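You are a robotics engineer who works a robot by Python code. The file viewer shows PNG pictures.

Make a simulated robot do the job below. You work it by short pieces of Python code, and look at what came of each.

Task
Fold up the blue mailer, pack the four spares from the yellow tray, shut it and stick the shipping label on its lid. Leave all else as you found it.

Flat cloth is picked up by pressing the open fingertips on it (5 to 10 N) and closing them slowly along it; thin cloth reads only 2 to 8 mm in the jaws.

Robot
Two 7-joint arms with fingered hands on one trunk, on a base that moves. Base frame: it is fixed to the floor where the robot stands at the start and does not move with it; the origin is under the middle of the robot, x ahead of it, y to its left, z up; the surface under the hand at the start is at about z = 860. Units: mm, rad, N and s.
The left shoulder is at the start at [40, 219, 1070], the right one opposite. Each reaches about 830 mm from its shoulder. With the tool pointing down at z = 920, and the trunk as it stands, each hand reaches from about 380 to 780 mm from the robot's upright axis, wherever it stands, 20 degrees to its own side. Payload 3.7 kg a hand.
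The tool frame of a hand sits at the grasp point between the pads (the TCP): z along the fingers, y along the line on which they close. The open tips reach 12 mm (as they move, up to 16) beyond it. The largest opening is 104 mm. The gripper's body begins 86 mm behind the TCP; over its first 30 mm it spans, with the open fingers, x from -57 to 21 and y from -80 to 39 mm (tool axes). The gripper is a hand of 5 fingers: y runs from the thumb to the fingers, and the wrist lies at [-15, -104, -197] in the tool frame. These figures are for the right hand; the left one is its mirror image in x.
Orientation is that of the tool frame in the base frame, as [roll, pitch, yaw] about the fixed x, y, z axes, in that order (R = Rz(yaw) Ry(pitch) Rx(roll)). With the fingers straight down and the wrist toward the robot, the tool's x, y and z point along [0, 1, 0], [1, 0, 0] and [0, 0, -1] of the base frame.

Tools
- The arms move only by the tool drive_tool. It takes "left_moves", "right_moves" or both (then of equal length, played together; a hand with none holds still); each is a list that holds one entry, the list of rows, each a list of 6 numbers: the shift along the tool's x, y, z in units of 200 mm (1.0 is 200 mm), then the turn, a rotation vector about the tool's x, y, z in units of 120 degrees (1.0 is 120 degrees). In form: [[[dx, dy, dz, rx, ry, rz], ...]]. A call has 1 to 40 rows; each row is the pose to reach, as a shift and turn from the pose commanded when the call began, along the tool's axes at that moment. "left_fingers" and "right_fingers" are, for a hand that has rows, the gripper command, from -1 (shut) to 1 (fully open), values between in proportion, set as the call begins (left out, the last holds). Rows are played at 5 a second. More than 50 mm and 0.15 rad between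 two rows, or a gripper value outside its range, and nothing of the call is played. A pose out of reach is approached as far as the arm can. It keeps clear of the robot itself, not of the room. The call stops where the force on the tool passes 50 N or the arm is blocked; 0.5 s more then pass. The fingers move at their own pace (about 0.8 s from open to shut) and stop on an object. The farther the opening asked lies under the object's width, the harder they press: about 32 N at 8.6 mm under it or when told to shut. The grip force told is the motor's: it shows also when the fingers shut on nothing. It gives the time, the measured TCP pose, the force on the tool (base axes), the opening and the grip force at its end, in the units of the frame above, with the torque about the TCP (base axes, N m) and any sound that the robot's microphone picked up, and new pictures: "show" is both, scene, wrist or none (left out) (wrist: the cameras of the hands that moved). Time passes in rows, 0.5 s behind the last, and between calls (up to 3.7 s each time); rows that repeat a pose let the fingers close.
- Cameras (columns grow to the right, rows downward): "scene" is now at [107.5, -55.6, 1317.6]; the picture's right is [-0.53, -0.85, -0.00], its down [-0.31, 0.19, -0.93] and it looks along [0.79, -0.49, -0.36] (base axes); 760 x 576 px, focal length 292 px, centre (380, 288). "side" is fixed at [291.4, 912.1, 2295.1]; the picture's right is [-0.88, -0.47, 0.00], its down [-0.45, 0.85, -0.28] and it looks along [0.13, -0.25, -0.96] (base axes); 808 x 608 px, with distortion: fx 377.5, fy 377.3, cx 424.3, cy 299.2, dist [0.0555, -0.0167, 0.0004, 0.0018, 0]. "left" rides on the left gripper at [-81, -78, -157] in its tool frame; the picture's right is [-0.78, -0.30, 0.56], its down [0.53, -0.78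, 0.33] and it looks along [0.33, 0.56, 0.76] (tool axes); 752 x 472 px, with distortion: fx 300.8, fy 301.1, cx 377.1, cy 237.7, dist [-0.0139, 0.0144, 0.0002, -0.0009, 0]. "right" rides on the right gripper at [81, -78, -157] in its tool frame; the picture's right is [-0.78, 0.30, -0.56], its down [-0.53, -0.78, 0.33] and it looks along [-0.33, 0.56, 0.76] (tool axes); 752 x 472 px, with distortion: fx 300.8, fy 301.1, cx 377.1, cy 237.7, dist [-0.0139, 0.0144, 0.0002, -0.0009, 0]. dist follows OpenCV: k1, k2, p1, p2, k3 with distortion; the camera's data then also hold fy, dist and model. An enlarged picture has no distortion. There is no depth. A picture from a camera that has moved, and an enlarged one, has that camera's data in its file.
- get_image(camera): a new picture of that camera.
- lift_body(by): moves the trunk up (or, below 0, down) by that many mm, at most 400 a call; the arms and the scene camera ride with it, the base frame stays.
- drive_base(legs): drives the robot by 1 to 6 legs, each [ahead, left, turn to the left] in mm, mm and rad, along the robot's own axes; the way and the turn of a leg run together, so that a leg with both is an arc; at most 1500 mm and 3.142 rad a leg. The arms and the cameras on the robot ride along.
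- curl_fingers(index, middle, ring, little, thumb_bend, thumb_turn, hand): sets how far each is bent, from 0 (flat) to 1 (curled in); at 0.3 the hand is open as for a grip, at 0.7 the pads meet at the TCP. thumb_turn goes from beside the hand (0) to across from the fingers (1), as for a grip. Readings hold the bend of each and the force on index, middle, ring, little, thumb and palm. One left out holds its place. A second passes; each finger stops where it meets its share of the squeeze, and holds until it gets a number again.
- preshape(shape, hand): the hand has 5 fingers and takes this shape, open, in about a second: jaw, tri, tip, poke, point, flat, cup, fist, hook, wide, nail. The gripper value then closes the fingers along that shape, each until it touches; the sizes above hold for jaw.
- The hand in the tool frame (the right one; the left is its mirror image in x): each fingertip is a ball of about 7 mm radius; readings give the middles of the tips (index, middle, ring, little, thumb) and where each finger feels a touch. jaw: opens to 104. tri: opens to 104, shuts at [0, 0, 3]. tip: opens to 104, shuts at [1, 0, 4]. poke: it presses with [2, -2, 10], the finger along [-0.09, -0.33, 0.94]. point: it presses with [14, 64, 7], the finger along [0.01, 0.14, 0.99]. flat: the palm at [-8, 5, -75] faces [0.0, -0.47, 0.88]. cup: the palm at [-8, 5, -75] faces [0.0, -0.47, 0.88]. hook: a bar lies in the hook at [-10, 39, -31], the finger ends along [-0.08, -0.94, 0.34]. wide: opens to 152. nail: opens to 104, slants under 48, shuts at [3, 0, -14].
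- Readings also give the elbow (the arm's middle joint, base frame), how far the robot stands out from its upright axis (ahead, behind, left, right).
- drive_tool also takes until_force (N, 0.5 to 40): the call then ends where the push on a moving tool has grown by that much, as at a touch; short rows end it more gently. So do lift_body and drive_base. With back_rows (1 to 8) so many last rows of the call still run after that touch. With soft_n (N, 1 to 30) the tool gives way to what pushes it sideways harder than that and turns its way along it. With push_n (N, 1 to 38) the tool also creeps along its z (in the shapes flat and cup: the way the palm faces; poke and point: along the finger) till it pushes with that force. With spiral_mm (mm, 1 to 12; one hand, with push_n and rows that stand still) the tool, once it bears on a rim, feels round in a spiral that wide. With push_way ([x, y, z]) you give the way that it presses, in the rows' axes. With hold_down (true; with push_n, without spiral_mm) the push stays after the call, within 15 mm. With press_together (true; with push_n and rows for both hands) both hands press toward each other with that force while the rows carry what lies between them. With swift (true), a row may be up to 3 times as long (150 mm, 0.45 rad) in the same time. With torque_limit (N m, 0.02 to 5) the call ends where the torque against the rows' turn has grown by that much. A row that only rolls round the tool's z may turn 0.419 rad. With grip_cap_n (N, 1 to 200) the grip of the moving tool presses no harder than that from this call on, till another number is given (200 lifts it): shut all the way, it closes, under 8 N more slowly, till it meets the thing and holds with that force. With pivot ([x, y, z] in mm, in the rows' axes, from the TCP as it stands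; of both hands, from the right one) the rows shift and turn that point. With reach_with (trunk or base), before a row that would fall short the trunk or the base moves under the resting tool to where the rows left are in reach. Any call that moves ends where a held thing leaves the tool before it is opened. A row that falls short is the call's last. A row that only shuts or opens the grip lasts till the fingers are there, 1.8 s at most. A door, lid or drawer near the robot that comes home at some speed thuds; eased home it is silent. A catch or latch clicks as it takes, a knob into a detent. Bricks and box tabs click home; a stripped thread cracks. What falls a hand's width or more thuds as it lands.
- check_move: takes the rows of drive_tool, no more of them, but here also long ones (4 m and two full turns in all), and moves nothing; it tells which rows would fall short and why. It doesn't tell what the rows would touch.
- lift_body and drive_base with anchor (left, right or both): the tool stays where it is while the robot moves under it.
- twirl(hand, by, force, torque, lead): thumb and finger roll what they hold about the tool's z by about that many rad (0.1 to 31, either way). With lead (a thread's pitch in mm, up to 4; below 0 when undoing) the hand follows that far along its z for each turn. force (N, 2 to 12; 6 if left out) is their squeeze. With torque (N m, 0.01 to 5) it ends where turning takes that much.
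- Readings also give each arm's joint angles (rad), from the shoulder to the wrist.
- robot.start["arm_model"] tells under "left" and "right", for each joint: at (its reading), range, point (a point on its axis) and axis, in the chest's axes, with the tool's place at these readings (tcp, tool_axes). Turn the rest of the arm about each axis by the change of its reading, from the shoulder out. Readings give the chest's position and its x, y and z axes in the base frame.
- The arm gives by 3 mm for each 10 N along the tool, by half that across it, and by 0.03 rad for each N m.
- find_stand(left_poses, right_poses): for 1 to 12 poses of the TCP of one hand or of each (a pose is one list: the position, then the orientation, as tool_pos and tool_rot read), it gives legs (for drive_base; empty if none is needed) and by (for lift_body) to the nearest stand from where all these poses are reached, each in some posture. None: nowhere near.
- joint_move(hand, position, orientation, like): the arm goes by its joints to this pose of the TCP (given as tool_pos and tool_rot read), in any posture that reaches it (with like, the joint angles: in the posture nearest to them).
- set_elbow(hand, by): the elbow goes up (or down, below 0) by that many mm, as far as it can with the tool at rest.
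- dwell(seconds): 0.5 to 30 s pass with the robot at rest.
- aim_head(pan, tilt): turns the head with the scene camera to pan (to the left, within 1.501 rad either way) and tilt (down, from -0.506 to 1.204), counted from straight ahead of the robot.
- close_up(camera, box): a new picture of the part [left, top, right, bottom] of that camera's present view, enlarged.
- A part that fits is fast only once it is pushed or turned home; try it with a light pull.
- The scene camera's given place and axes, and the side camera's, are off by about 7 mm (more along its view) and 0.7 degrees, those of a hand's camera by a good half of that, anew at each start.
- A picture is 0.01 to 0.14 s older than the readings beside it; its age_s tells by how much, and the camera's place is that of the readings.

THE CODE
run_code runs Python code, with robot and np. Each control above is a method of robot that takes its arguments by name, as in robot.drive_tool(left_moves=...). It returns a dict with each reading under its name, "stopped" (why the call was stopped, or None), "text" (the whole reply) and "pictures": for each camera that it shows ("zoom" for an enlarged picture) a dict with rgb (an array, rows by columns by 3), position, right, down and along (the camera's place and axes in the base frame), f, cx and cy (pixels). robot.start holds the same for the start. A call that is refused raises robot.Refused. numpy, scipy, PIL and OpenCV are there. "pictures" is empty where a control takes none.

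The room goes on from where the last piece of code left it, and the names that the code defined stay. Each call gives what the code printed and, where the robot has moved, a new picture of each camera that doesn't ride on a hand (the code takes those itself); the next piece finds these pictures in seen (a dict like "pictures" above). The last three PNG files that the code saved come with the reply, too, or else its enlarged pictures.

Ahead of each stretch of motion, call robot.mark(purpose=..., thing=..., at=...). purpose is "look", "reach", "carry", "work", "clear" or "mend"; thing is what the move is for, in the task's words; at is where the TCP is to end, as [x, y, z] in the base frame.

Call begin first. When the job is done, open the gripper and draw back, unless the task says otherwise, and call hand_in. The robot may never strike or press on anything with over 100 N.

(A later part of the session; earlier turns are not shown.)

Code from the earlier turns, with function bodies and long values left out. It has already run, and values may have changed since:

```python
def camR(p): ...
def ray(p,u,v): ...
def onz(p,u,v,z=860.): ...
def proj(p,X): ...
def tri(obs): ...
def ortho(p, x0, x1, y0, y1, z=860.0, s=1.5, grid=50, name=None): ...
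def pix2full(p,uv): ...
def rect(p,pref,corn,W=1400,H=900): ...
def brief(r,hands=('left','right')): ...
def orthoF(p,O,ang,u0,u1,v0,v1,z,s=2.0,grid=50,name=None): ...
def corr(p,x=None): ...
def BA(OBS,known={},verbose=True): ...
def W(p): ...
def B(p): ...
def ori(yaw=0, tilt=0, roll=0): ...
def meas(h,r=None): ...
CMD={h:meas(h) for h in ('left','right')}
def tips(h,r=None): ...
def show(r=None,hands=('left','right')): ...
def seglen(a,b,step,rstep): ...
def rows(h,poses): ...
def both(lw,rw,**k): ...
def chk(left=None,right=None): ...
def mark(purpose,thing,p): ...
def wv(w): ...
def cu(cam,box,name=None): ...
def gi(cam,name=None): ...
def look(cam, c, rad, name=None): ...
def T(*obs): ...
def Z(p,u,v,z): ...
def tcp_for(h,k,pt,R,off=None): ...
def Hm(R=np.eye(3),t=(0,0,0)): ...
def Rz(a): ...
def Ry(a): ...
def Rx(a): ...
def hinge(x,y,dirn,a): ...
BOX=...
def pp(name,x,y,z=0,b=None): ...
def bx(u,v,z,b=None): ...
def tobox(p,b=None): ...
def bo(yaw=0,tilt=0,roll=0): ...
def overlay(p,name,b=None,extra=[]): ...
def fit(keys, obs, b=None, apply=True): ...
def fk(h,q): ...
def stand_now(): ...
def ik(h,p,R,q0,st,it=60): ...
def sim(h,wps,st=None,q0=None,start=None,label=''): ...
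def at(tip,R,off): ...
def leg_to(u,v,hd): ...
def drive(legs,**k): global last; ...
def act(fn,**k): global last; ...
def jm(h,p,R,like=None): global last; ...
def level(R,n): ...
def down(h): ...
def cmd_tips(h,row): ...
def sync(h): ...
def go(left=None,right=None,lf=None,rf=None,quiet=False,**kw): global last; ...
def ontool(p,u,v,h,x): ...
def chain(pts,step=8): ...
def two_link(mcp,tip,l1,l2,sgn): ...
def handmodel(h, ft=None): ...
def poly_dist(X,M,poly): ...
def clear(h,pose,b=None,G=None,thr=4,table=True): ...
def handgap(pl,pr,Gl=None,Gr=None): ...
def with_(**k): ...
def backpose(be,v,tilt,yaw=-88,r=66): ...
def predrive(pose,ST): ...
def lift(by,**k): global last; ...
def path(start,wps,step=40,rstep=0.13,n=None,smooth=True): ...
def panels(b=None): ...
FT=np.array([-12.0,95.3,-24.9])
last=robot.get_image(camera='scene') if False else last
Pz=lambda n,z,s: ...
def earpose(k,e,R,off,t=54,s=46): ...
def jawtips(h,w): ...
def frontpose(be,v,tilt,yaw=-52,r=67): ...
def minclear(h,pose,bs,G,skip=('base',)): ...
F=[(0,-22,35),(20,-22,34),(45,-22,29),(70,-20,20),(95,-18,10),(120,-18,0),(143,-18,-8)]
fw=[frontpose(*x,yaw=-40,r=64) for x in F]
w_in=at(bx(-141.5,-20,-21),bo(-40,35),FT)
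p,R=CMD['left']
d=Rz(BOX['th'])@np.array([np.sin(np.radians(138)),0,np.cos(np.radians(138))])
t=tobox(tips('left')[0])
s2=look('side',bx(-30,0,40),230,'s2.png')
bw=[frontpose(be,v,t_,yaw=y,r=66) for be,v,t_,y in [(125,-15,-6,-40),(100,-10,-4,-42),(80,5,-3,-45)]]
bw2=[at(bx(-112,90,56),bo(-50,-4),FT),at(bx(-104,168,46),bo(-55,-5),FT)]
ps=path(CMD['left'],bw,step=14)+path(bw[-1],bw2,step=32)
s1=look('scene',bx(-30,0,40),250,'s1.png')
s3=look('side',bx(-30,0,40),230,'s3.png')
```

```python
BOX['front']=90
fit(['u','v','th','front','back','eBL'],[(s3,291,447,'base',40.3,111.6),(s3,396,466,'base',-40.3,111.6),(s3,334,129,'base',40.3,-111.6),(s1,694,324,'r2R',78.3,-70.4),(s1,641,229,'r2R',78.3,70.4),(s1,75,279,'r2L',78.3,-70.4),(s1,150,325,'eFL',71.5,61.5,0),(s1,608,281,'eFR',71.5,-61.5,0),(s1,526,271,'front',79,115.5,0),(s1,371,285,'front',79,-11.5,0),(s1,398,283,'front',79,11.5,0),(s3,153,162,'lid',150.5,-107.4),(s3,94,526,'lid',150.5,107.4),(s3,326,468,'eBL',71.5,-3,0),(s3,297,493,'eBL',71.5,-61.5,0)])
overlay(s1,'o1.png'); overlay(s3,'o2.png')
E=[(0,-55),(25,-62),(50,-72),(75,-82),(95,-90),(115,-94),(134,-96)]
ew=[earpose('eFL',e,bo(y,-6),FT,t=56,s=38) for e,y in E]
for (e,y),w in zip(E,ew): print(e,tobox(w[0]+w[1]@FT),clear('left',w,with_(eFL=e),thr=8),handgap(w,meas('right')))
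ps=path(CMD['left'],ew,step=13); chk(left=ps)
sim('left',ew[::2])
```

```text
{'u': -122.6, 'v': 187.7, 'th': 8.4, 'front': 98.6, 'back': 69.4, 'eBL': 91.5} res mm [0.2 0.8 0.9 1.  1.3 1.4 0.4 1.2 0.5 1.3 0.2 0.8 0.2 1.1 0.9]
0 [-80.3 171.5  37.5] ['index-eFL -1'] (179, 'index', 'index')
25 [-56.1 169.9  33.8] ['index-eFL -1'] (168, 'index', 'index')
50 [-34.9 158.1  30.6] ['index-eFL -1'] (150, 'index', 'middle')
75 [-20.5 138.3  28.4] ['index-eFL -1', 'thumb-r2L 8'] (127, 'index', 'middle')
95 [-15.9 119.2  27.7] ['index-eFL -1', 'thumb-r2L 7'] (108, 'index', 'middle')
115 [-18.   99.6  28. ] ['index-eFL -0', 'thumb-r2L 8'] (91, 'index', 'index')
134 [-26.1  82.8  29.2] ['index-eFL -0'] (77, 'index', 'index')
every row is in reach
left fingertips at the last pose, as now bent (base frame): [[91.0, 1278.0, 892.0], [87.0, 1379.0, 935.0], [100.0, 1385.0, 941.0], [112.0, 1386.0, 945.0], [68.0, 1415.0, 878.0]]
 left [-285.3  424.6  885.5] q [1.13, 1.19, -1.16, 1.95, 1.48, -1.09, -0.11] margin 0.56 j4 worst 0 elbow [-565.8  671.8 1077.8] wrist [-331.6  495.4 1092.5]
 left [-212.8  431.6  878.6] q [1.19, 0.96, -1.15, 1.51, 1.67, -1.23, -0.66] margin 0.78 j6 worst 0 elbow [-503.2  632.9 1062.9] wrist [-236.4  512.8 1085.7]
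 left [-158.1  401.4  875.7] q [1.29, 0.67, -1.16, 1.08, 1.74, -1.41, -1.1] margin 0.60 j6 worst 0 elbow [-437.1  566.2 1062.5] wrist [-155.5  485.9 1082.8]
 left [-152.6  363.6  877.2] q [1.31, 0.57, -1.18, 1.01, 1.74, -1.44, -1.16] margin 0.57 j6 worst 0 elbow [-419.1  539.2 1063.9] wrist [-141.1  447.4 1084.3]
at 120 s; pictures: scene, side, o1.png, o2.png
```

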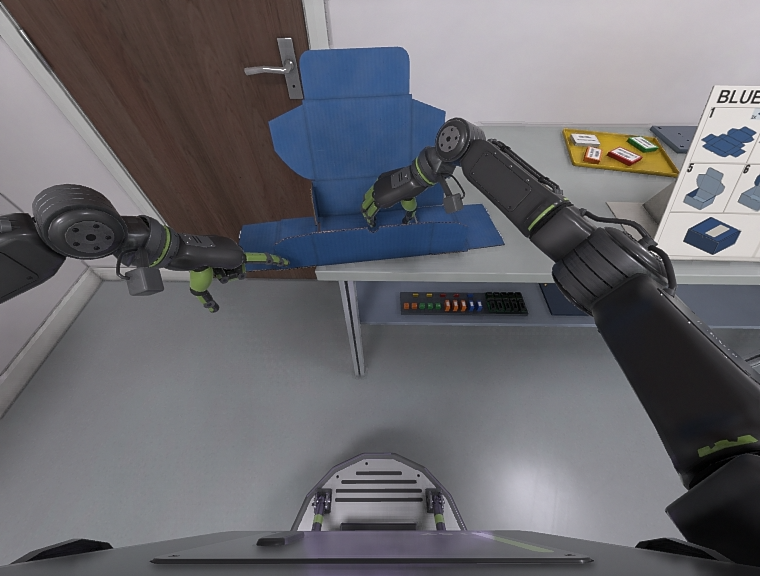

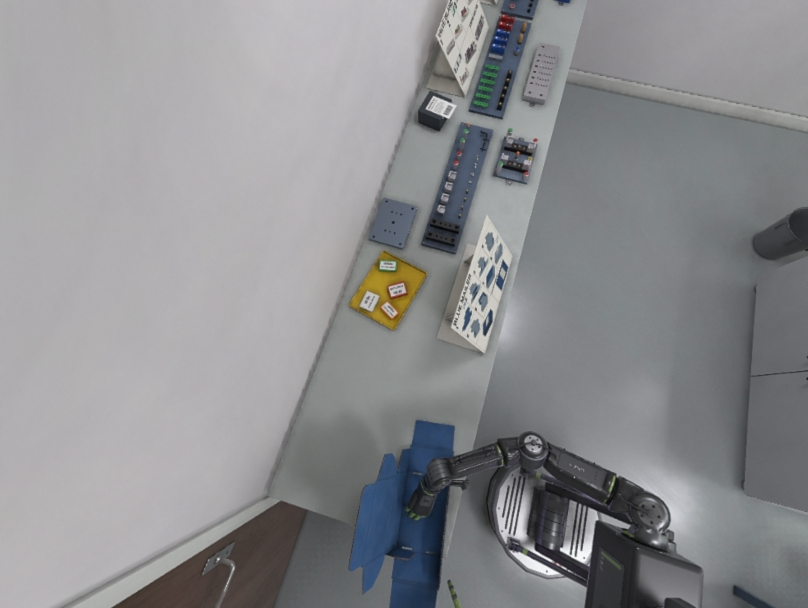

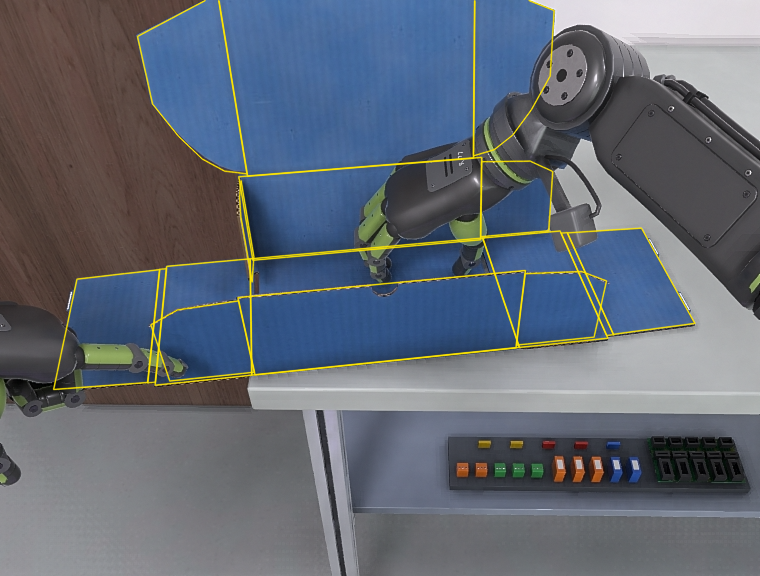

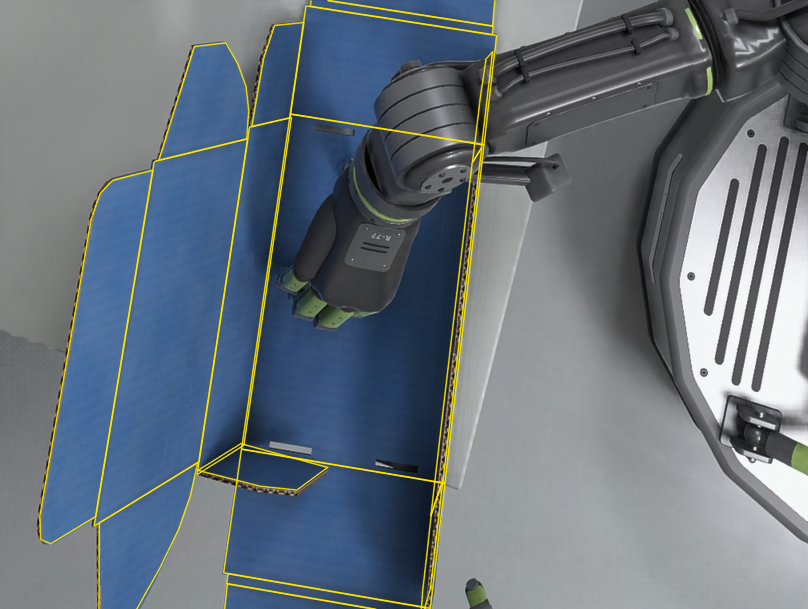

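```python
BOX['front']=94
E=[(0,-55),(25,-62),(50,-72),(75,-82),(95,-90),(115,-94),(134,-96)]
ew=[earpose('eFL',e,bo(y,-6),FT,t=56,s=38) for e,y in E]
ps=path(CMD['left'],ew,step=13)
mark('work','blue mailer front left ear',ew[-1][0])
go(left=ps); show(hands=['right'])
print(tobox(tips('left')[0]),last['left_fingertips'][0])
s1=look('scene',bx(-20,60,40),170,'s1.png')
s2=look('side',bx(-10,50,40),190,'s2.png')
lc=gi('left','lc.png')
```

```text
t 124.2 stopped: None chest z 1130.6 []
  left p [-153.9  363.2  882.6] err [ 1.1 -0.5  1.4] 0.4 F [0.9 0.7 0.3] w 130.4 elbow [-421.1  551.4 1068.4] ff [1.1, 0.0, 0.0, 0.0, 0.0, 0.0]
     q [1.314, 0.597, -1.194, 1.073, 1.761, -1.421, -1.127]
  TEXT: left joints allow a turn about the tool's z of: [0.698, -3.84]
t 124.2 stopped: None chest z 1130.6 []
  right p [-93.1 144.  876.1] err [ 1.5  2.8 11.9] 0.6 F [-1.6 -0.8 19.4] w 57.6 elbow [-382.8 -110.7 1039.8] ff [7.6, 0.0, 0.1, 0.1, 11.3, 0.0]
     q [1.243, 0.234, -1.051, 0.915, 1.543, -1.178, -1.229]
  TEXT: left joints allow a turn about the tool's z of: [0.698, -3.84]
[-34.2  78.2  38.7] [-18.5, 99.9, -29.1]
at 125 s; pictures: scene, side, s1.png, s2.png, lc.png
```

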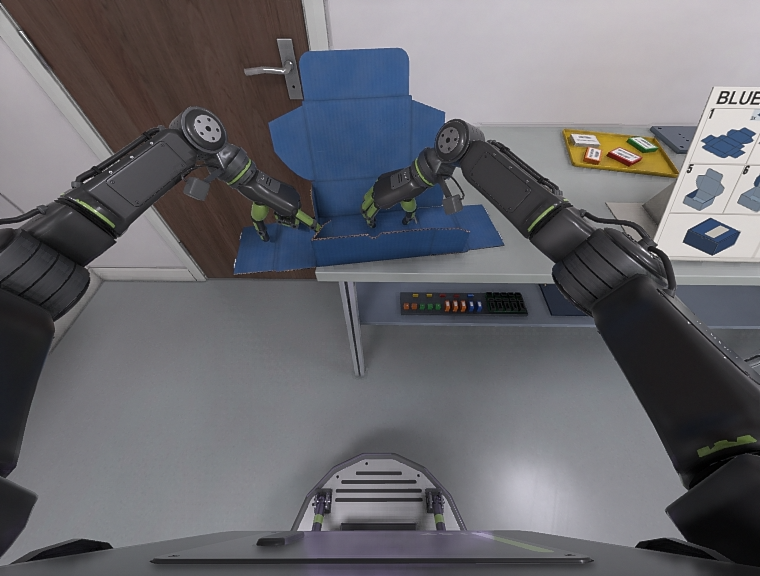

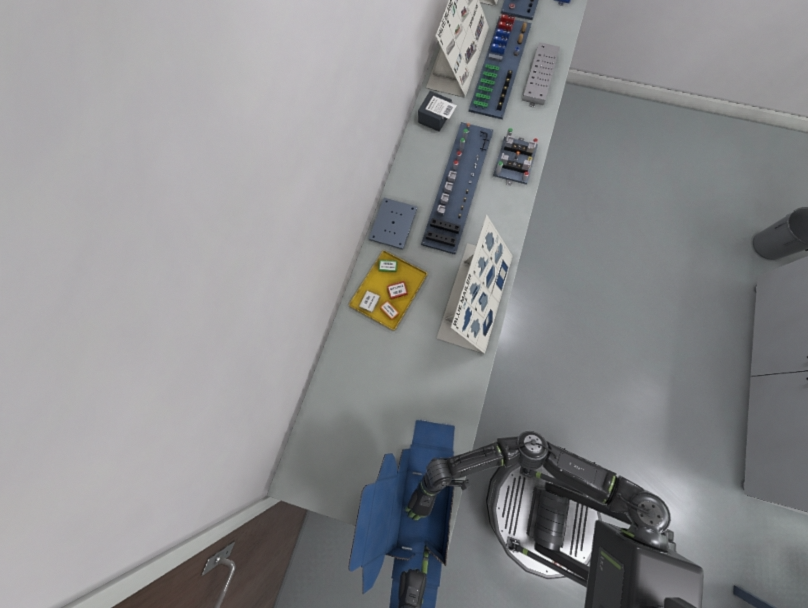

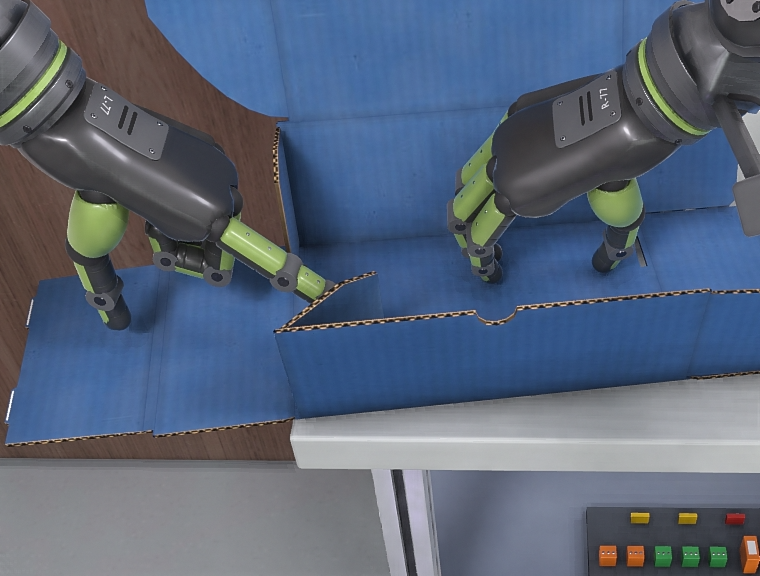

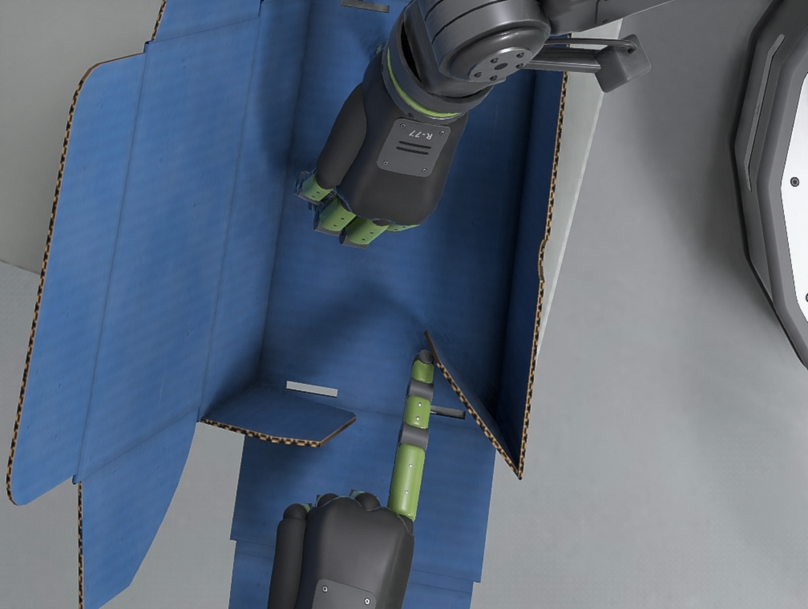

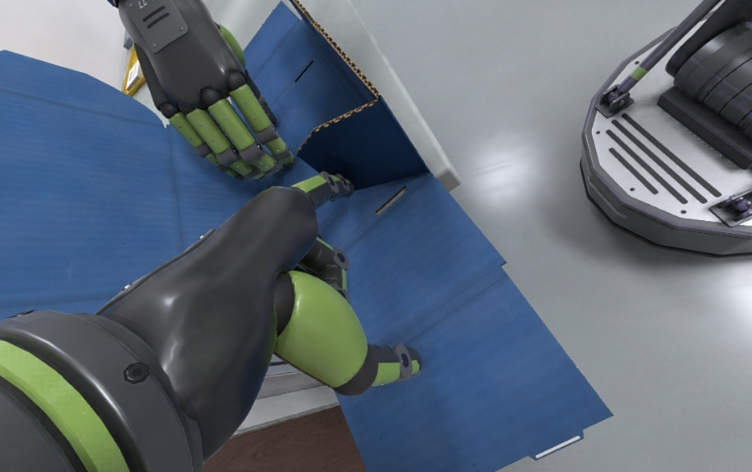

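```python
BOX.update(eFL=135,front=82)
fit(['u','v','th','front','eFL'],[(s2,312,388,'base',40.3,111.6),(s1,6,444,'r2L',78.3,70.4),(s1,41,279,'r2L',78.3,-70.4),(s2,520,478,'front',79,-115.5,0),(s1,275,331,'front',79,-115.5,0),(s1,710,290,'front',79,115.5,0),(s1,376,272,'eFL',71.5,61.5,0),(s2,427,333,'eFL',71.5,3,0),(s2,148,42,'lid',150.5,-107.4),(s2,76,483,'lid',150.5,107.4)])
BOX.update(eFL=92,front=88)
ow=[at(bx(-12,112,38),bo(-92,-6),FT),at(bx(0,160,48),bo(-88,-4),FT),at(bx(50,190,54),bo(-80,-2),FT)]
mark('clear','blue mailer front left ear',ow[-1][0])
ps=path(CMD['left'],ow,step=18); chk(left=ps)
go(left=ps)
s1=look('scene',bx(-20,60,40),170,'s1.png')
s2=look('side',bx(-10,50,40),190,'s2.png')
lc=gi('left','lc.png')
```

```text
{'u': -122.8, 'v': 187.0, 'th': 8.6, 'front': 83.5, 'eFL': 133.5} res mm [1.3 2.2 2.1 1.3 1.2 0.9 3.9 3.3 0.7 0.1]
every row is in reach
left fingertips at the last pose, as now bent (base frame): [[119.0, 1413.0, 907.0], [91.0, 1502.0, 953.0], [102.0, 1512.0, 959.0], [113.0, 1517.0, 962.0], [64.0, 1528.0, 894.0]]
t 127.6 stopped: None chest z 1130.5 []
  left p [-121.7  477.7  896.6] err [-0.3  0.6  1.3] 0.4 F [ 0.   0.2 -0.5] w 124.6 elbow [-432.6  565.4 1079.6] ff [0.1, 0.0, 0.1, 0.1, 0.1, 0.0]
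     q [1.33, 0.672, -1.093, 0.785, 1.78, -1.442, -1.213]
  TEXT: left joints allow a turn about the tool's z of: [0.175, -3.316]
at 128 s; pictures: scene, side, s1.png, s2.png, lc.png
```

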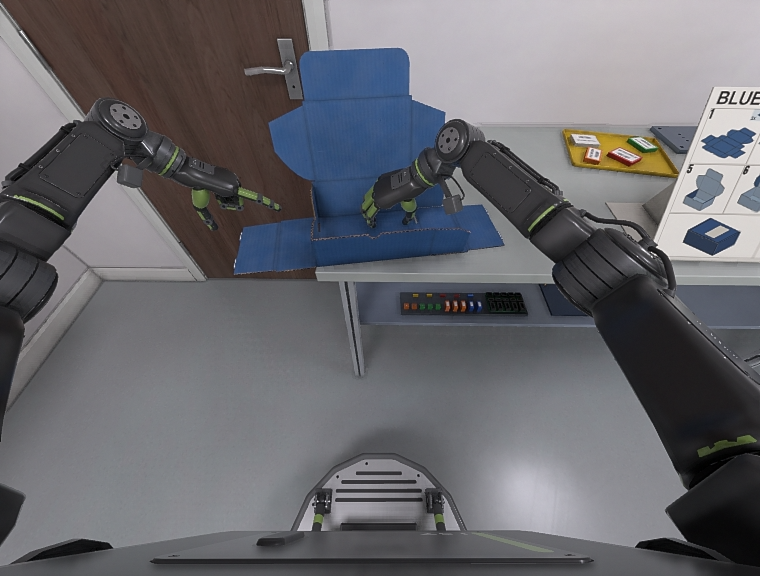

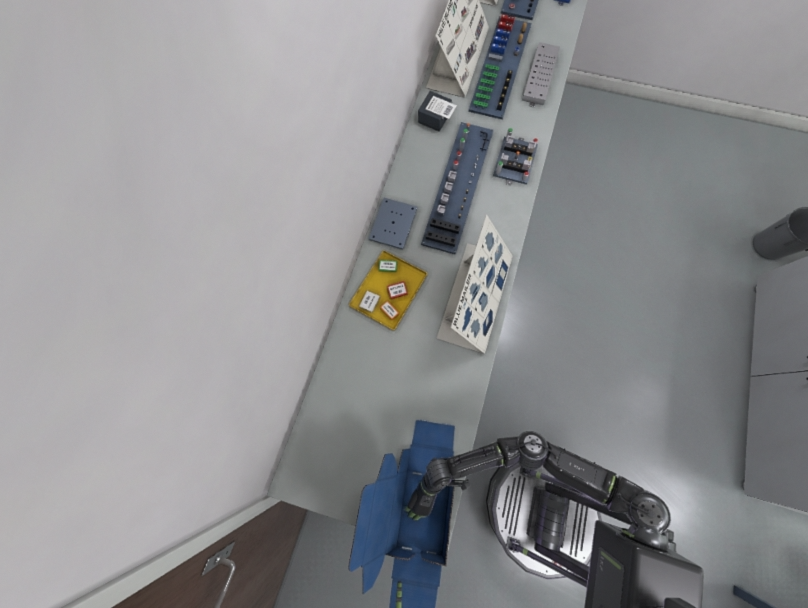

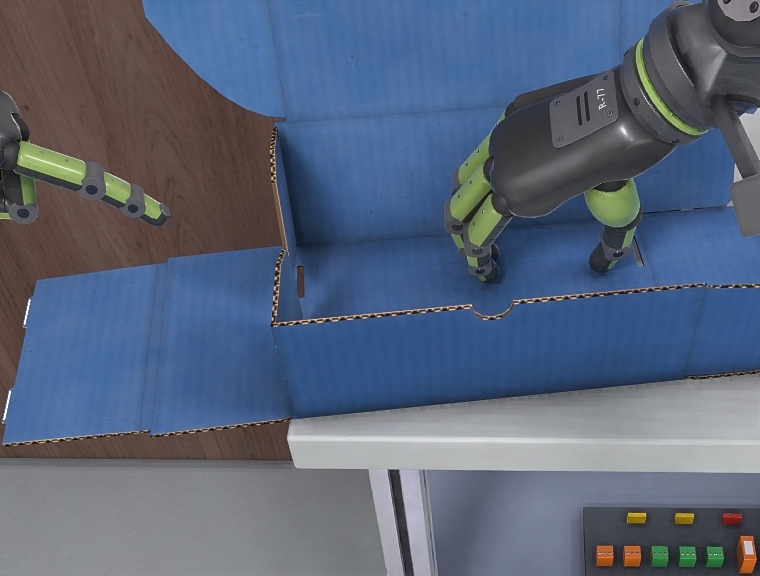

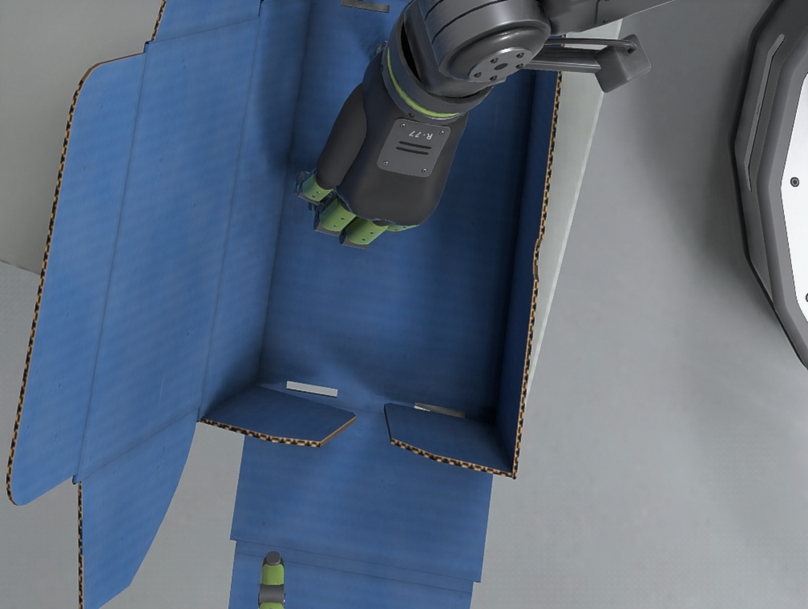

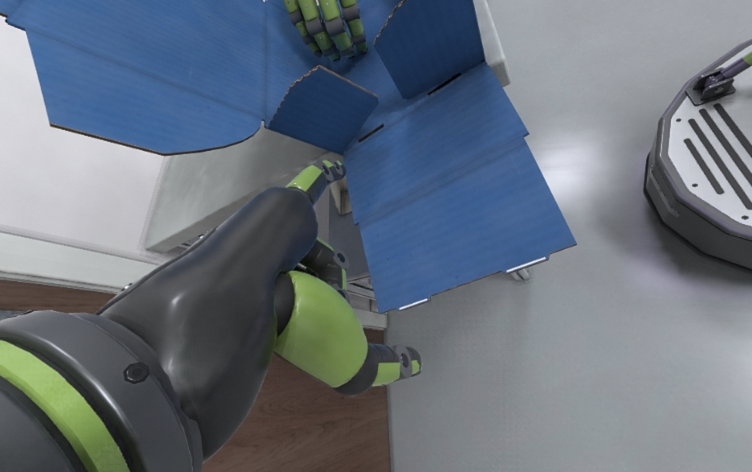

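```python
fit(['u','v','th','front','eFL','back','eBL'],[(s2,312,388,'base',40.3,111.6),(s1,3,444,'r2L',78.3,70.4),(s1,37,280,'r2L',78.3,-70.4),(s2,515,477,'front',79,-115.5,0),(s1,273,324,'front',79,-115.5,0),(s1,706,285,'front',79,115.5,0),(s2,392,440,'eFL',71.5,61.5,0),(s2,386,405,'eFL',71.5,3,0),(s2,148,42,'lid',150.5,-107.4),(s2,76,483,'lid',150.5,107.4),(s2,355,417,'eBL',71.5,-3,0),(s2,319,444,'eBL',71.5,-61.5,0),(lc,320,66,'eBL',71.5,-61.5,0),(lc,378,97,'eBL',71.5,-3,0),(lc,404,99,'eFL',71.5,3,0),(lc,577,244,'r2L',78.3,70.4)])
overlay(lc,'o1.png')
N=[(60,128,-62,-3,58),(62,103,-62,-3,58),(72,102,-64,-3,60),(84,102,-66,-3,62),(96,102,-68,-3,62)]
nw=[backpose(be,v,t_,y,r_) for be,v,y,t_,r_ in N]
for x,w in zip(N,nw): print(x,tobox(w[0]+w[1]@FT),clear('left',w,with_(back=min(92,max(69.5,x[0]))),thr=6),[c for c in clear('right',meas('right'),with_(back=min(92,max(69.5,x[0]))),table=False,thr=8) if 'base' not in c])
w0=at(bx(100,170,50),bo(-66,-3),FT)
ps=path(CMD['left'],[w0]+nw[:2],step=22)+path(nw[1],nw[2:],step=8); chk(left=ps)
sim('left',[w0]+nw[1::2])
```

```text
{'u': -122.2, 'v': 187.4, 'th': 8.6, 'front': 85.1, 'eFL': 93.8, 'back': 69.5, 'eBL': 92.0} res mm [0.6 2.7 2.7 0.9 2.3 0.5 1.3 1.3 1.3 0.5 2.3 1.7 2.9 4.1 3.9 1.2]
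(60, 128, -62, -3, 58) [113.9 128.   44.5] [] []
(62, 103, -62, -3, 58) [112.3 103.   45.8] ['index-back -3', 'index-eBL -3', 'index-dL 0', 'middle-dL 5', 'ring-dL 4', 'palm-dL 4'] []
(72, 102, -64, -3, 60) [104.2 102.   53. ] ['index-back -8', 'index-eBL -9', 'index-lid 3', 'index-dL 0', 'middle-dL 5', 'ring-dL 0', 'palm-dL 1'] []
(84, 102, -66, -3, 62) [ 92.5 102.   59.4] ['index-back -7', 'index-eBL -7', 'index-lid 1', 'index-dL -7', 'middle-dL -8', 'ring-dL 6', 'palm-dL -7'] []
(96, 102, -68, -3, 62) [ 79.6 102.   61.2] ['index-back -8', 'index-eBL -8', 'index-lid 1', 'index-dL -7', 'middle-dL -7', 'palm-dL -7'] ['little-back 4']
every row is in reach
left fingertips at the last pose, as now bent (base frame): [[184.0, 1333.0, 923.0], [131.0, 1421.0, 962.0], [139.0, 1433.0, 967.0], [149.0, 1440.0, 971.0], [98.0, 1442.0, 903.0]]
 left [-90.8 458.2 892.9] q [1.35, 0.6, -1.13, 0.74, 1.7, -1.29, -0.98] margin 0.70 j4 worst 0 elbow [-422.   548.9 1080.4] wrist [-128.8  545.4 1095.4]
 left [-74.6 390.7 888.7] q [1.35, 0.51, -1.17, 0.79, 1.63, -1.2, -0.77] margin 0.76 j4 worst 0 elbow [-407.9  522.6 1077. ] wrist [-118.6  475.  1091.1]
 left [-87.9 389.8 902.3] q [1.36, 0.55, -1.16, 0.86, 1.65, -1.24, -0.79] margin 0.76 j6 worst 0 elbow [-413.   533.5 1080.2] wrist [-126.   477.  1104.7]
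at 128 s; pictures: scene, side, o1.png
```

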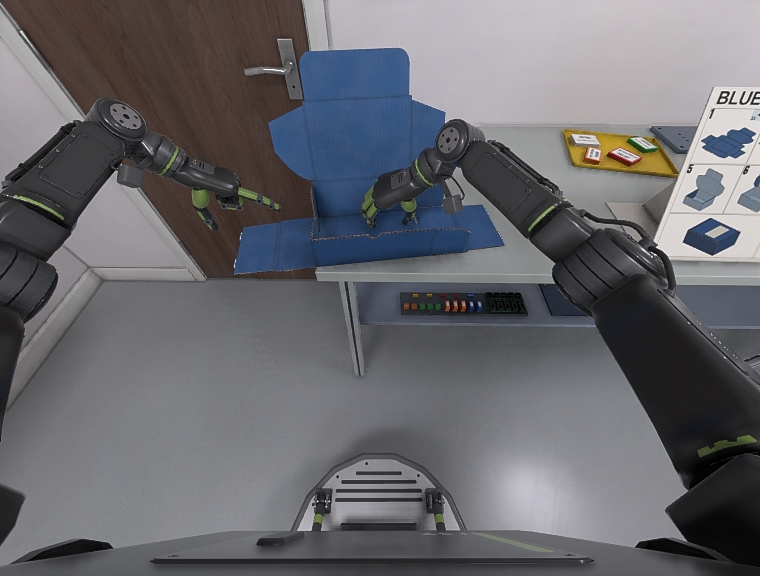

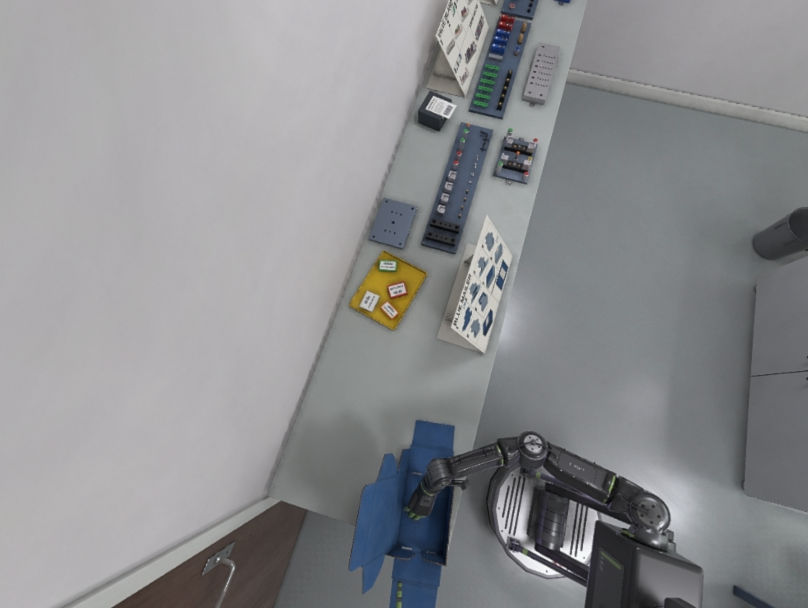

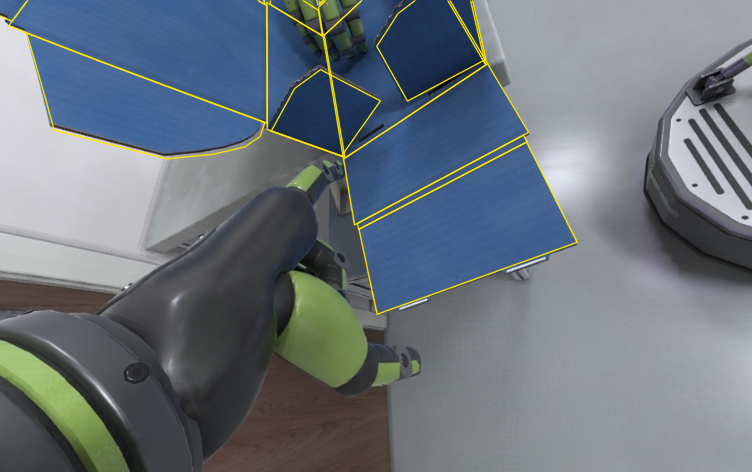

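```python
N=[(54,130,-72,-1,54),(56,107,-72,-1,54),(70,107,-73,-1,53),(82,107,-75,-2,52),(92,107,-77,-2,52)]
nw=[backpose(be,v,t_,y,r_) for be,v,y,t_,r_ in N]
for x,w in zip(N,nw): print(x,tobox(w[0]+w[1]@FT),clear('left',w,with_(back=min(92,max(69.5,x[0]+6))),thr=6))
w0=at(bx(104,172,48),bo(-73,-1),FT)
ps=path(CMD['left'],[w0]+nw[:2],step=22)+path(nw[1],nw[2:],step=8); chk(left=ps)
mark('work','blue mailer back wall',nw[-1][0])
go(left=ps+[ps[-1]]*2)
s2=look('side',bx(30,30,40),230,'s2.png'); overlay(s2,'o2.png',with_(back=91))
```

```text
(54, 130, -72, -1, 54) [116.2 130.   37.2] []
(56, 107, -72, -1, 54) [114.8 107.   38.6] ['index-back 5', 'index-eBL 5', 'index-dL 5']
(70, 107, -73, -1, 53) [103.7 107.   45.5] ['index-back 1', 'index-eBL 1', 'index-dL 3', 'middle-dL 4', 'palm-dL 6']
(82, 107, -75, -2, 52) [ 93.3 107.   48.9] ['index-back 3', 'index-eBL 3', 'index-dL -1', 'palm-dL -1']
(92, 107, -77, -2, 52) [ 84.3 107.   50.9] ['index-back -1', 'index-eBL -1', 'index-dL -2', 'palm-dL -1']
every row is in reach
left fingertips at the last pose, as now bent (base frame): [[186.0, 1339.0, 913.0], [148.0, 1435.0, 950.0], [158.0, 1445.0, 955.0], [169.0, 1451.0, 959.0], [120.0, 1460.0, 890.0]]
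t 130.4 stopped: None chest z 1125.9 []
  left p [-79.  400.7 893.7] err [0.1 1.3 2.1] 0.3 F [ 0.1  0.2 -0.3] w 132.3 elbow [-398.6  508.2 1087.2] ff [0.3, 0.0, 0.0, 0.0, 0.1, 0.1]
     q [1.41, 0.457, -1.192, 0.607, 1.785, -1.346, -1.134]
  TEXT: left joints allow a turn about the tool's z of: [0.0, -2.793]
at 130 s; pictures: scene, side, s2.png, o2.png
```

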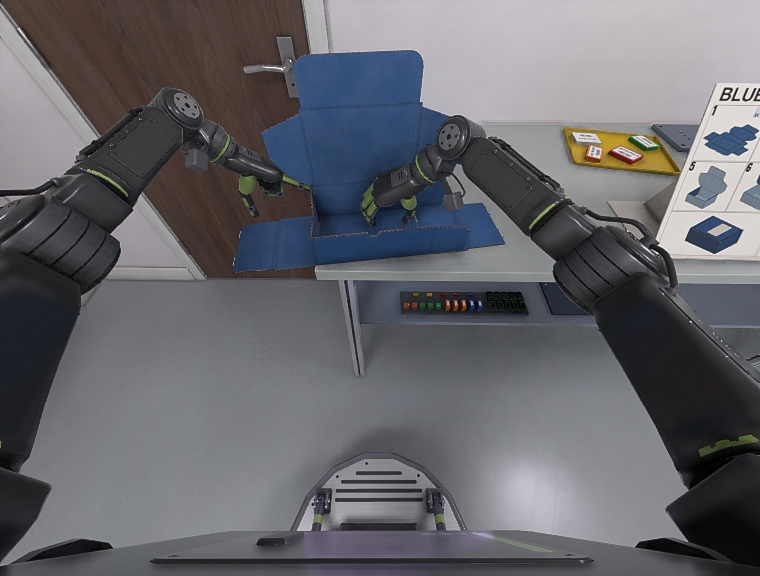

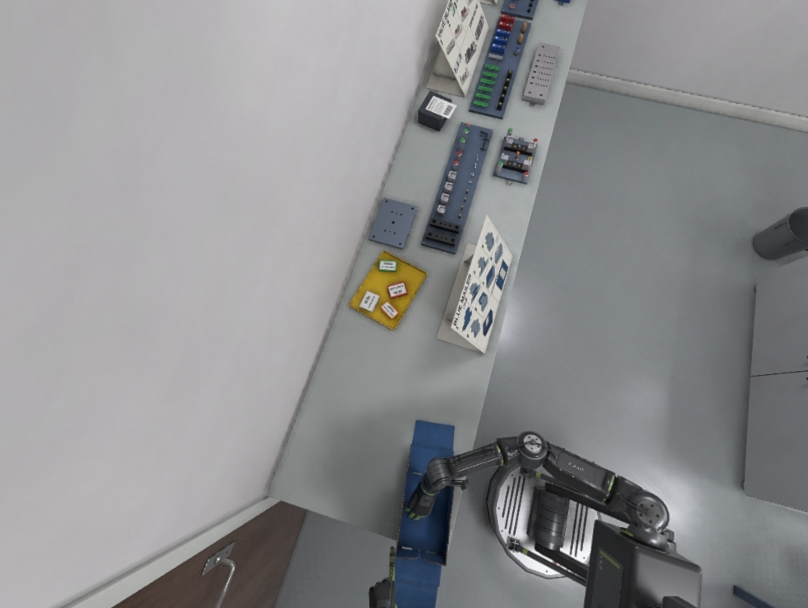

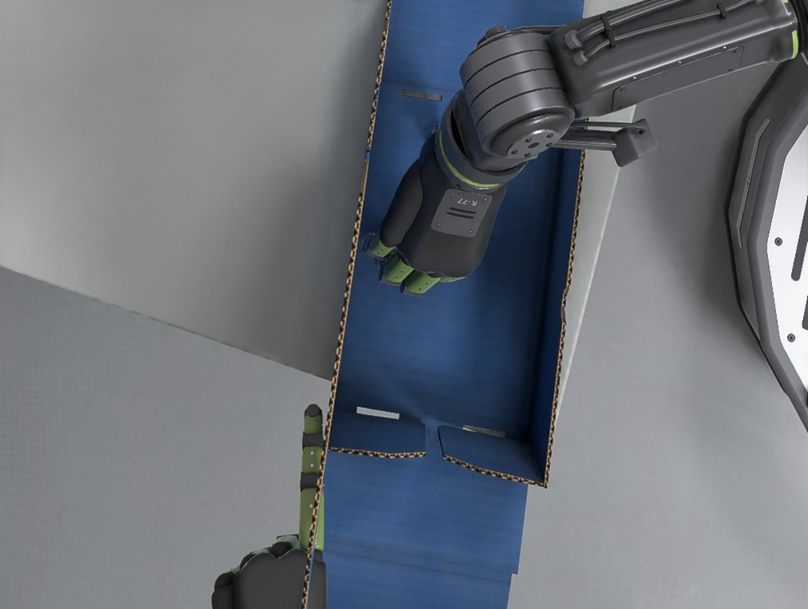

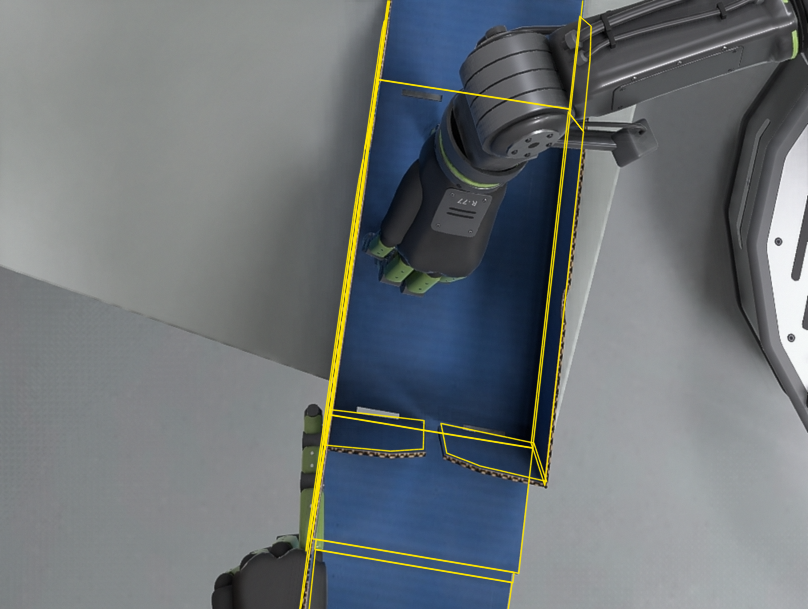

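```python
e1=[backpose(80,108,-1,-76,52),backpose(68,112,0,-75,53)]
e2=[at(bx(108,160,46),bo(-74,0),FT),at(bx(95,235,50),bo(-70,4),FT)]
ps=path(CMD['left'],e1,step=3.5)+path(e1[-1],e2,step=25)
for w in ps[-6:]: print(clear('left',w,with_(back=80)),end='')
chk(left=ps)
mark('clear','blue mailer back wall',e2[-1][0])
go(left=ps)
s2=look('side',bx(30,30,40),230,'s2.png'); overlay(s2,'o2.png',with_(back=80))
lc=gi('left','lc.png')
```

```text
['index-dL 3'][][][][][]every row is in reach
left fingertips at the last pose, as now bent (base frame): [[156.0, 1458.0, 922.0], [99.0, 1556.0, 939.0], [108.0, 1568.0, 944.0], [117.0, 1575.0, 948.0], [73.0, 1572.0, 876.0]]
t 133.4 stopped: None chest z 1125.9 []
  left p [-96.8 519.5 882.8] err [ 1.3 -2.1  0.9] 0.2 F [-0.1 -0.3  0. ] w 125.2 elbow [-426.5  561.8 1072.2] ff [0.2, 0.0, 0.1, 0.0, 0.0, 0.0]
     q [1.333, 0.648, -1.044, 0.545, 1.829, -1.377, -1.297]
  TEXT: left joints allow a turn about the tool's z of: [0.0, -2.967]
at 133 s; pictures: scene, side, s2.png, o2.png, lc.png
```

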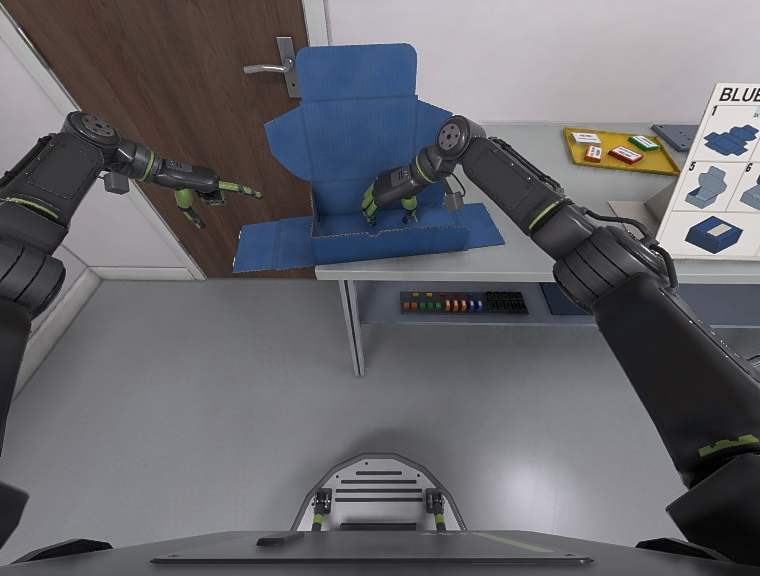

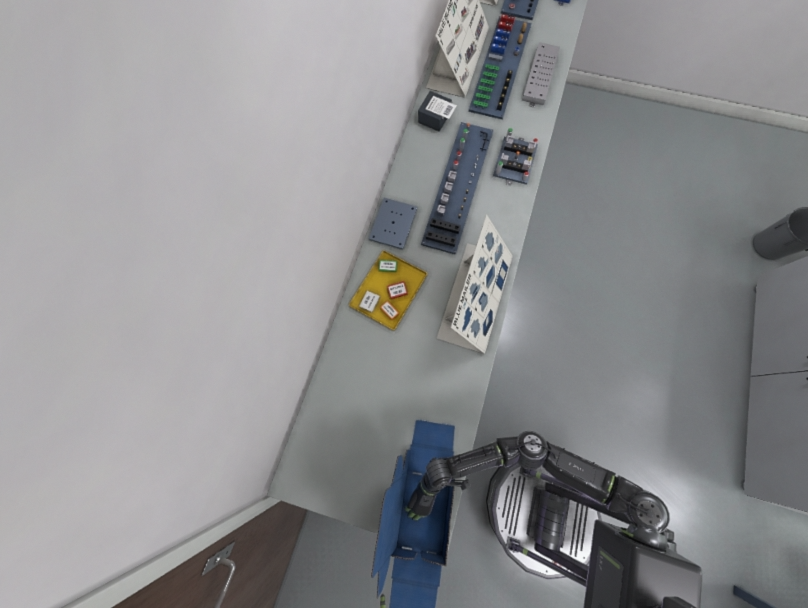

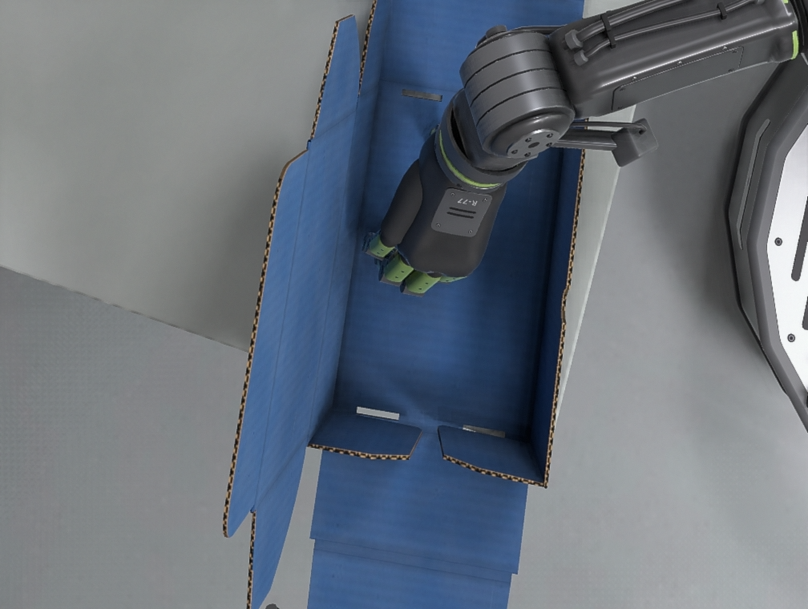

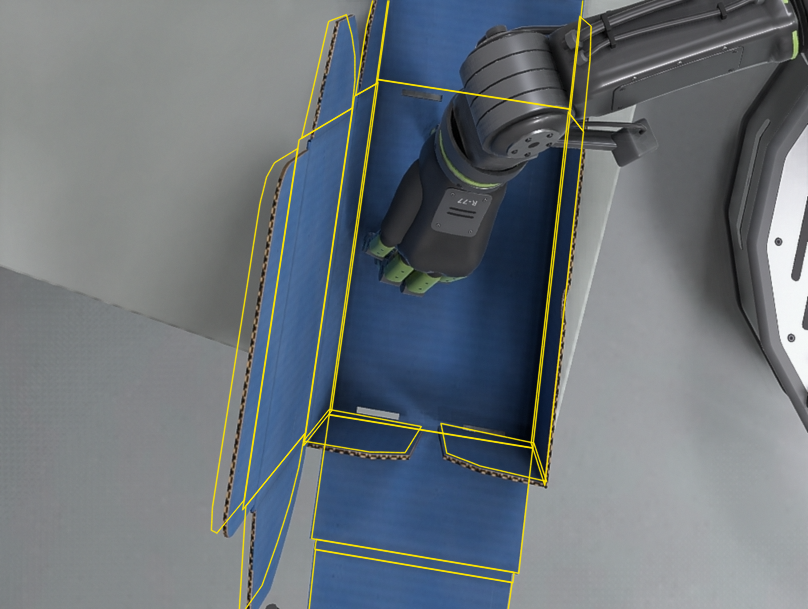

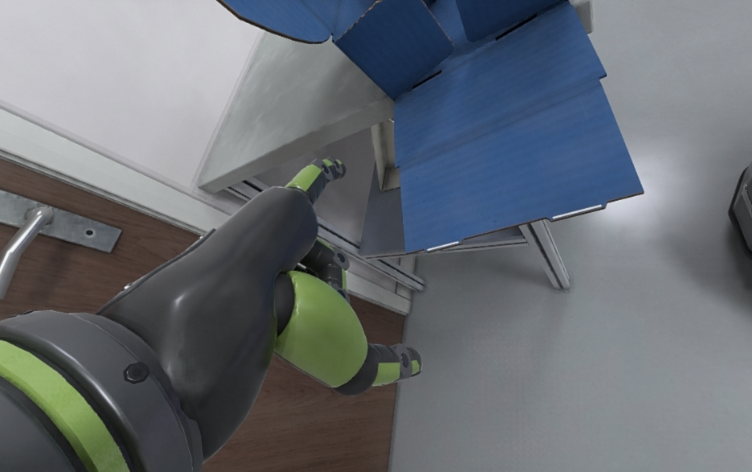

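```python
BOX.update(back=81.5,lid=1)
JL=jawtips('left',62); GL=handmodel('left',JL); MT=JL[1]
def sidept(psi,r): return (118+r*np.cos(np.radians(psi)), -1.4+r*np.sin(np.radians(psi)))
def flappt(al,r2=62,off=8.6):
    Bv=118-6.5*np.sin(np.radians(al/2)); Bz=80.1+6.5*np.cos(np.radians(al/2)); s,c=np.sin(np.radians(al)),np.cos(np.radians(al))
    return (Bv-r2*s+off*c, Bz+r2*c+off*s)
def lp(vz,yaw,tilt,u=0): return at(bx(u,vz[0],vz[1]),bo(yaw,tilt),MT)
appr=[lp((290,50),-66,15,60),lp((325,0),-60,35,20),lp((295,-42),-58,45,0)]
S1p=[((-17,143),-58,45,(0,0)),((5,141),-62,45,(12,8)),((30,140),-72,42,(27,24)),((55,139),-84,34,(46,30)),((80,139),-90,24,(69,30))]
S2p=[(36,20),(62,18),(90,14),(112,3),(130,-8)]
sw=[lp(sidept(*a),y,t) for a,y,t,_ in S1p]+[lp(flappt(a),-90,t) for a,t in S2p]
states=[with_(sL=s[0],r1L=s[1]/2,r2L=s[1]/2) for *_,s in S1p]+[with_(sL=89,r1L=a/2,r2L=a/2) for a,t in S2p]
for w in path(CMD['left'],appr,step=30)[::2]: print(clear('left',w,G=GL),end='')
print()
for w,b_ in zip(sw,states): print(tobox(w[0]+w[1]@MT),'thumb',tobox(w[0]+w[1]@JL[4]),clear('left',w,b_,G=GL,thr=5),handgap(w,meas('right'),Gl=GL),[c for c in clear('right',meas('right'),b_,table=False,thr=10) if 'base' not in c])
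q=sim('left',appr+sw)
p1=path(CMD['left'],appr,step=32); p2=path(appr[-1],sw,step=15); print(len(p1),len(p2)); chk(left=p1+p2[:40-len(p1)])
```

```text
[][][][]
[  0.  254.8 -43.2] thumb [-38.8 296.1 -96.5] ['index-r2L -11', 'middle-r2L -10', 'ring-r2L -9', 'little-r2L 4'] (248, 'index', 'middle') []
[ -0.  258.5  10.9] thumb [-35.8 302.4 -42.4] ['index-r2L -9', 'middle-r2L -8', 'ring-r2L -5'] (238, 'index', 'middle') []
[ -0.  239.2  68.6] thumb [-28.5 291.3  18.3] ['index-r2L -1', 'middle-r2L -5', 'ring-r2L 2'] (219, 'index', 'middle') []
[  0.  197.7 112.5] thumb [-17.7 261.   70.7] ['index-r2L -3', 'middle-r2L -4', 'ring-r2L -0'] (188, 'middle', 'middle') []
[ -0.  142.1 135.5] thumb [-11.  213.1 105.6] ['index-r2L -5', 'middle-r2L -6', 'ring-r2L -4'] (145, 'middle', 'middle') []
[  0.   86.5 141.5] thumb [-11.  159.4 116.7] ['index-r2L -2', 'middle-r2L -2', 'ring-r2L 1'] (97, 'middle', 'middle') []
[ -0.   63.9 122.4] thumb [-11.  137.7 100.1] ['index-r2L -1', 'middle-r2L -2', 'ring-r2L 2'] (69, 'middle', 'middle') []
[-0.  51.4 93.3] thumb [-11.  126.5  76.2] ['index-r2L -0', 'middle-r2L -1', 'ring-r2L 3', 'thumb-sL -1', 'thumb-r1L -0'] (46, 'ring', 'middle') []
[-0.  51.9 68.5] thumb [-11.  128.9  66. ] ['index-r2L 0', 'middle-r2L -0', 'ring-r2L 4', 'thumb-sL 1'] (36, 'ring', 'middle') []
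[ 0.  59.1 49.6] thumb [-11.  135.1  61.9] ['index-r2L 0', 'middle-r2L -0', 'ring-r2L 4'] (31, 'ring', 'middle') []
 left [-136.   509.   906.8] q [1.13, 0.91, -0.92, 1.02, 1.98, -1.21, -1.12] margin 0.80 j6 worst 0 elbow [-497.4  624.8 1048.1] wrist [-205.4  645.  1070.3]
 left [-180.7  530.9  844.3] q [0.6, 1.04, -0.63, 1.14, 2.44, -0.98, -1.52] margin 0.42 j5 worst 0 elbow [-579.1  650.5  994.1] wrist [-293.   695.5  946. ]
 left [-194.2  494.4  796.8] q [0.37, 0.92, -0.49, 1.16, 2.61, -0.92, -1.79] margin 0.25 j5 worst 0 elbow [-600.6  630.2  946.8] wrist [-321.7  666.   862.4]
 left [-188.1  454.6  795.5] q [0.37, 0.89, -0.53, 1.25, 2.59, -0.8, -1.76] margin 0.28 j5 worst 0 elbow [-598.5  624.2  939.9] wrist [-315.7  626.2  861.2]
 left [-187.6  460.2  849.6] q [0.46, 0.98, -0.56, 1.3, 2.58, -0.86, -1.64] margin 0.29 j5 worst 0 elbow [-591.7  640.7  967.4] wrist [-302.8  640.3  915.3]
 left [-181.8  446.6  908.9] q [0.72, 0.99, -0.68, 1.26, 2.48, -1.05, -1.47] margin 0.38 j5 worst 0 elbow [-555.7  641.5  997.4] wrist [-262.4  640.7  985.7]
 left [-171.1  412.7  957.3] q [1.04, 0.88, -0.82, 1.14, 2.31, -1.29, -1.31] margin 0.55 j5 worst 0 elbow [-497.8  618.3 1029.6] wrist [-206.3  607.  1062.4]
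 left [-159.9  362.2  986.5] q [1.25, 0.74, -0.95, 1.11, 2.15, -1.37, -1.16] margin 0.64 j6 worst 0 elbow [-453.8  587.4 1061.1] wrist [-171.4  538.1 1124.2]
 left [-151.6  307.9  995.1] q [1.32, 0.65, -1.02, 1.14, 2.06, -1.3, -1.03] margin 0.70 j6 worst 0 elbow [-431.9  562.7 1072. ] wrist [-161.7  473.8 1144.7]
 left [-148.3  285.9  977.2] q [1.32, 0.6, -1.05, 1.14, 2.01, -1.27, -1.01] margin 0.74 j6 worst 0 elbow [-424.5  550.4 1068.2] wrist [-157.5  446.6 1132.6]
 left [-146.5  274.   950.8] q [1.31, 0.57, -1.1, 1.14, 1.96, -1.24, -0.99] margin 0.76 j6 worst 0 elbow [-418.6  539.5 1064.9] wrist [-154.   423.6 1116.9]
 left [-146.6  274.8  933.3] q [1.38, 0.51, -1.21, 1.11, 1.84, -1.29, -0.91] margin 0.72 j6 worst 0 elbow [-406.9  523.4 1080.6] wrist [-149.   390.3 1124.8]
 left [-147.5  280.8  921.6] q [1.45, 0.45, -1.3, 1.07, 1.74, -1.36, -0.84] margin 0.64 j6 worst 0 elbow [-396.1  504.3 1095.9] wrist [-144.1  358.1 1131.5]
7 30
every row is in reach
left fingertips at the last pose, as now bent (base frame): [[123.0, 1199.0, 933.0], [110.0, 1298.0, 980.0], [122.0, 1305.0, 985.0], [134.0, 1308.0, 989.0], [86.0, 1334.0, 924.0]]
at 133 s; pictures: scene, side
```

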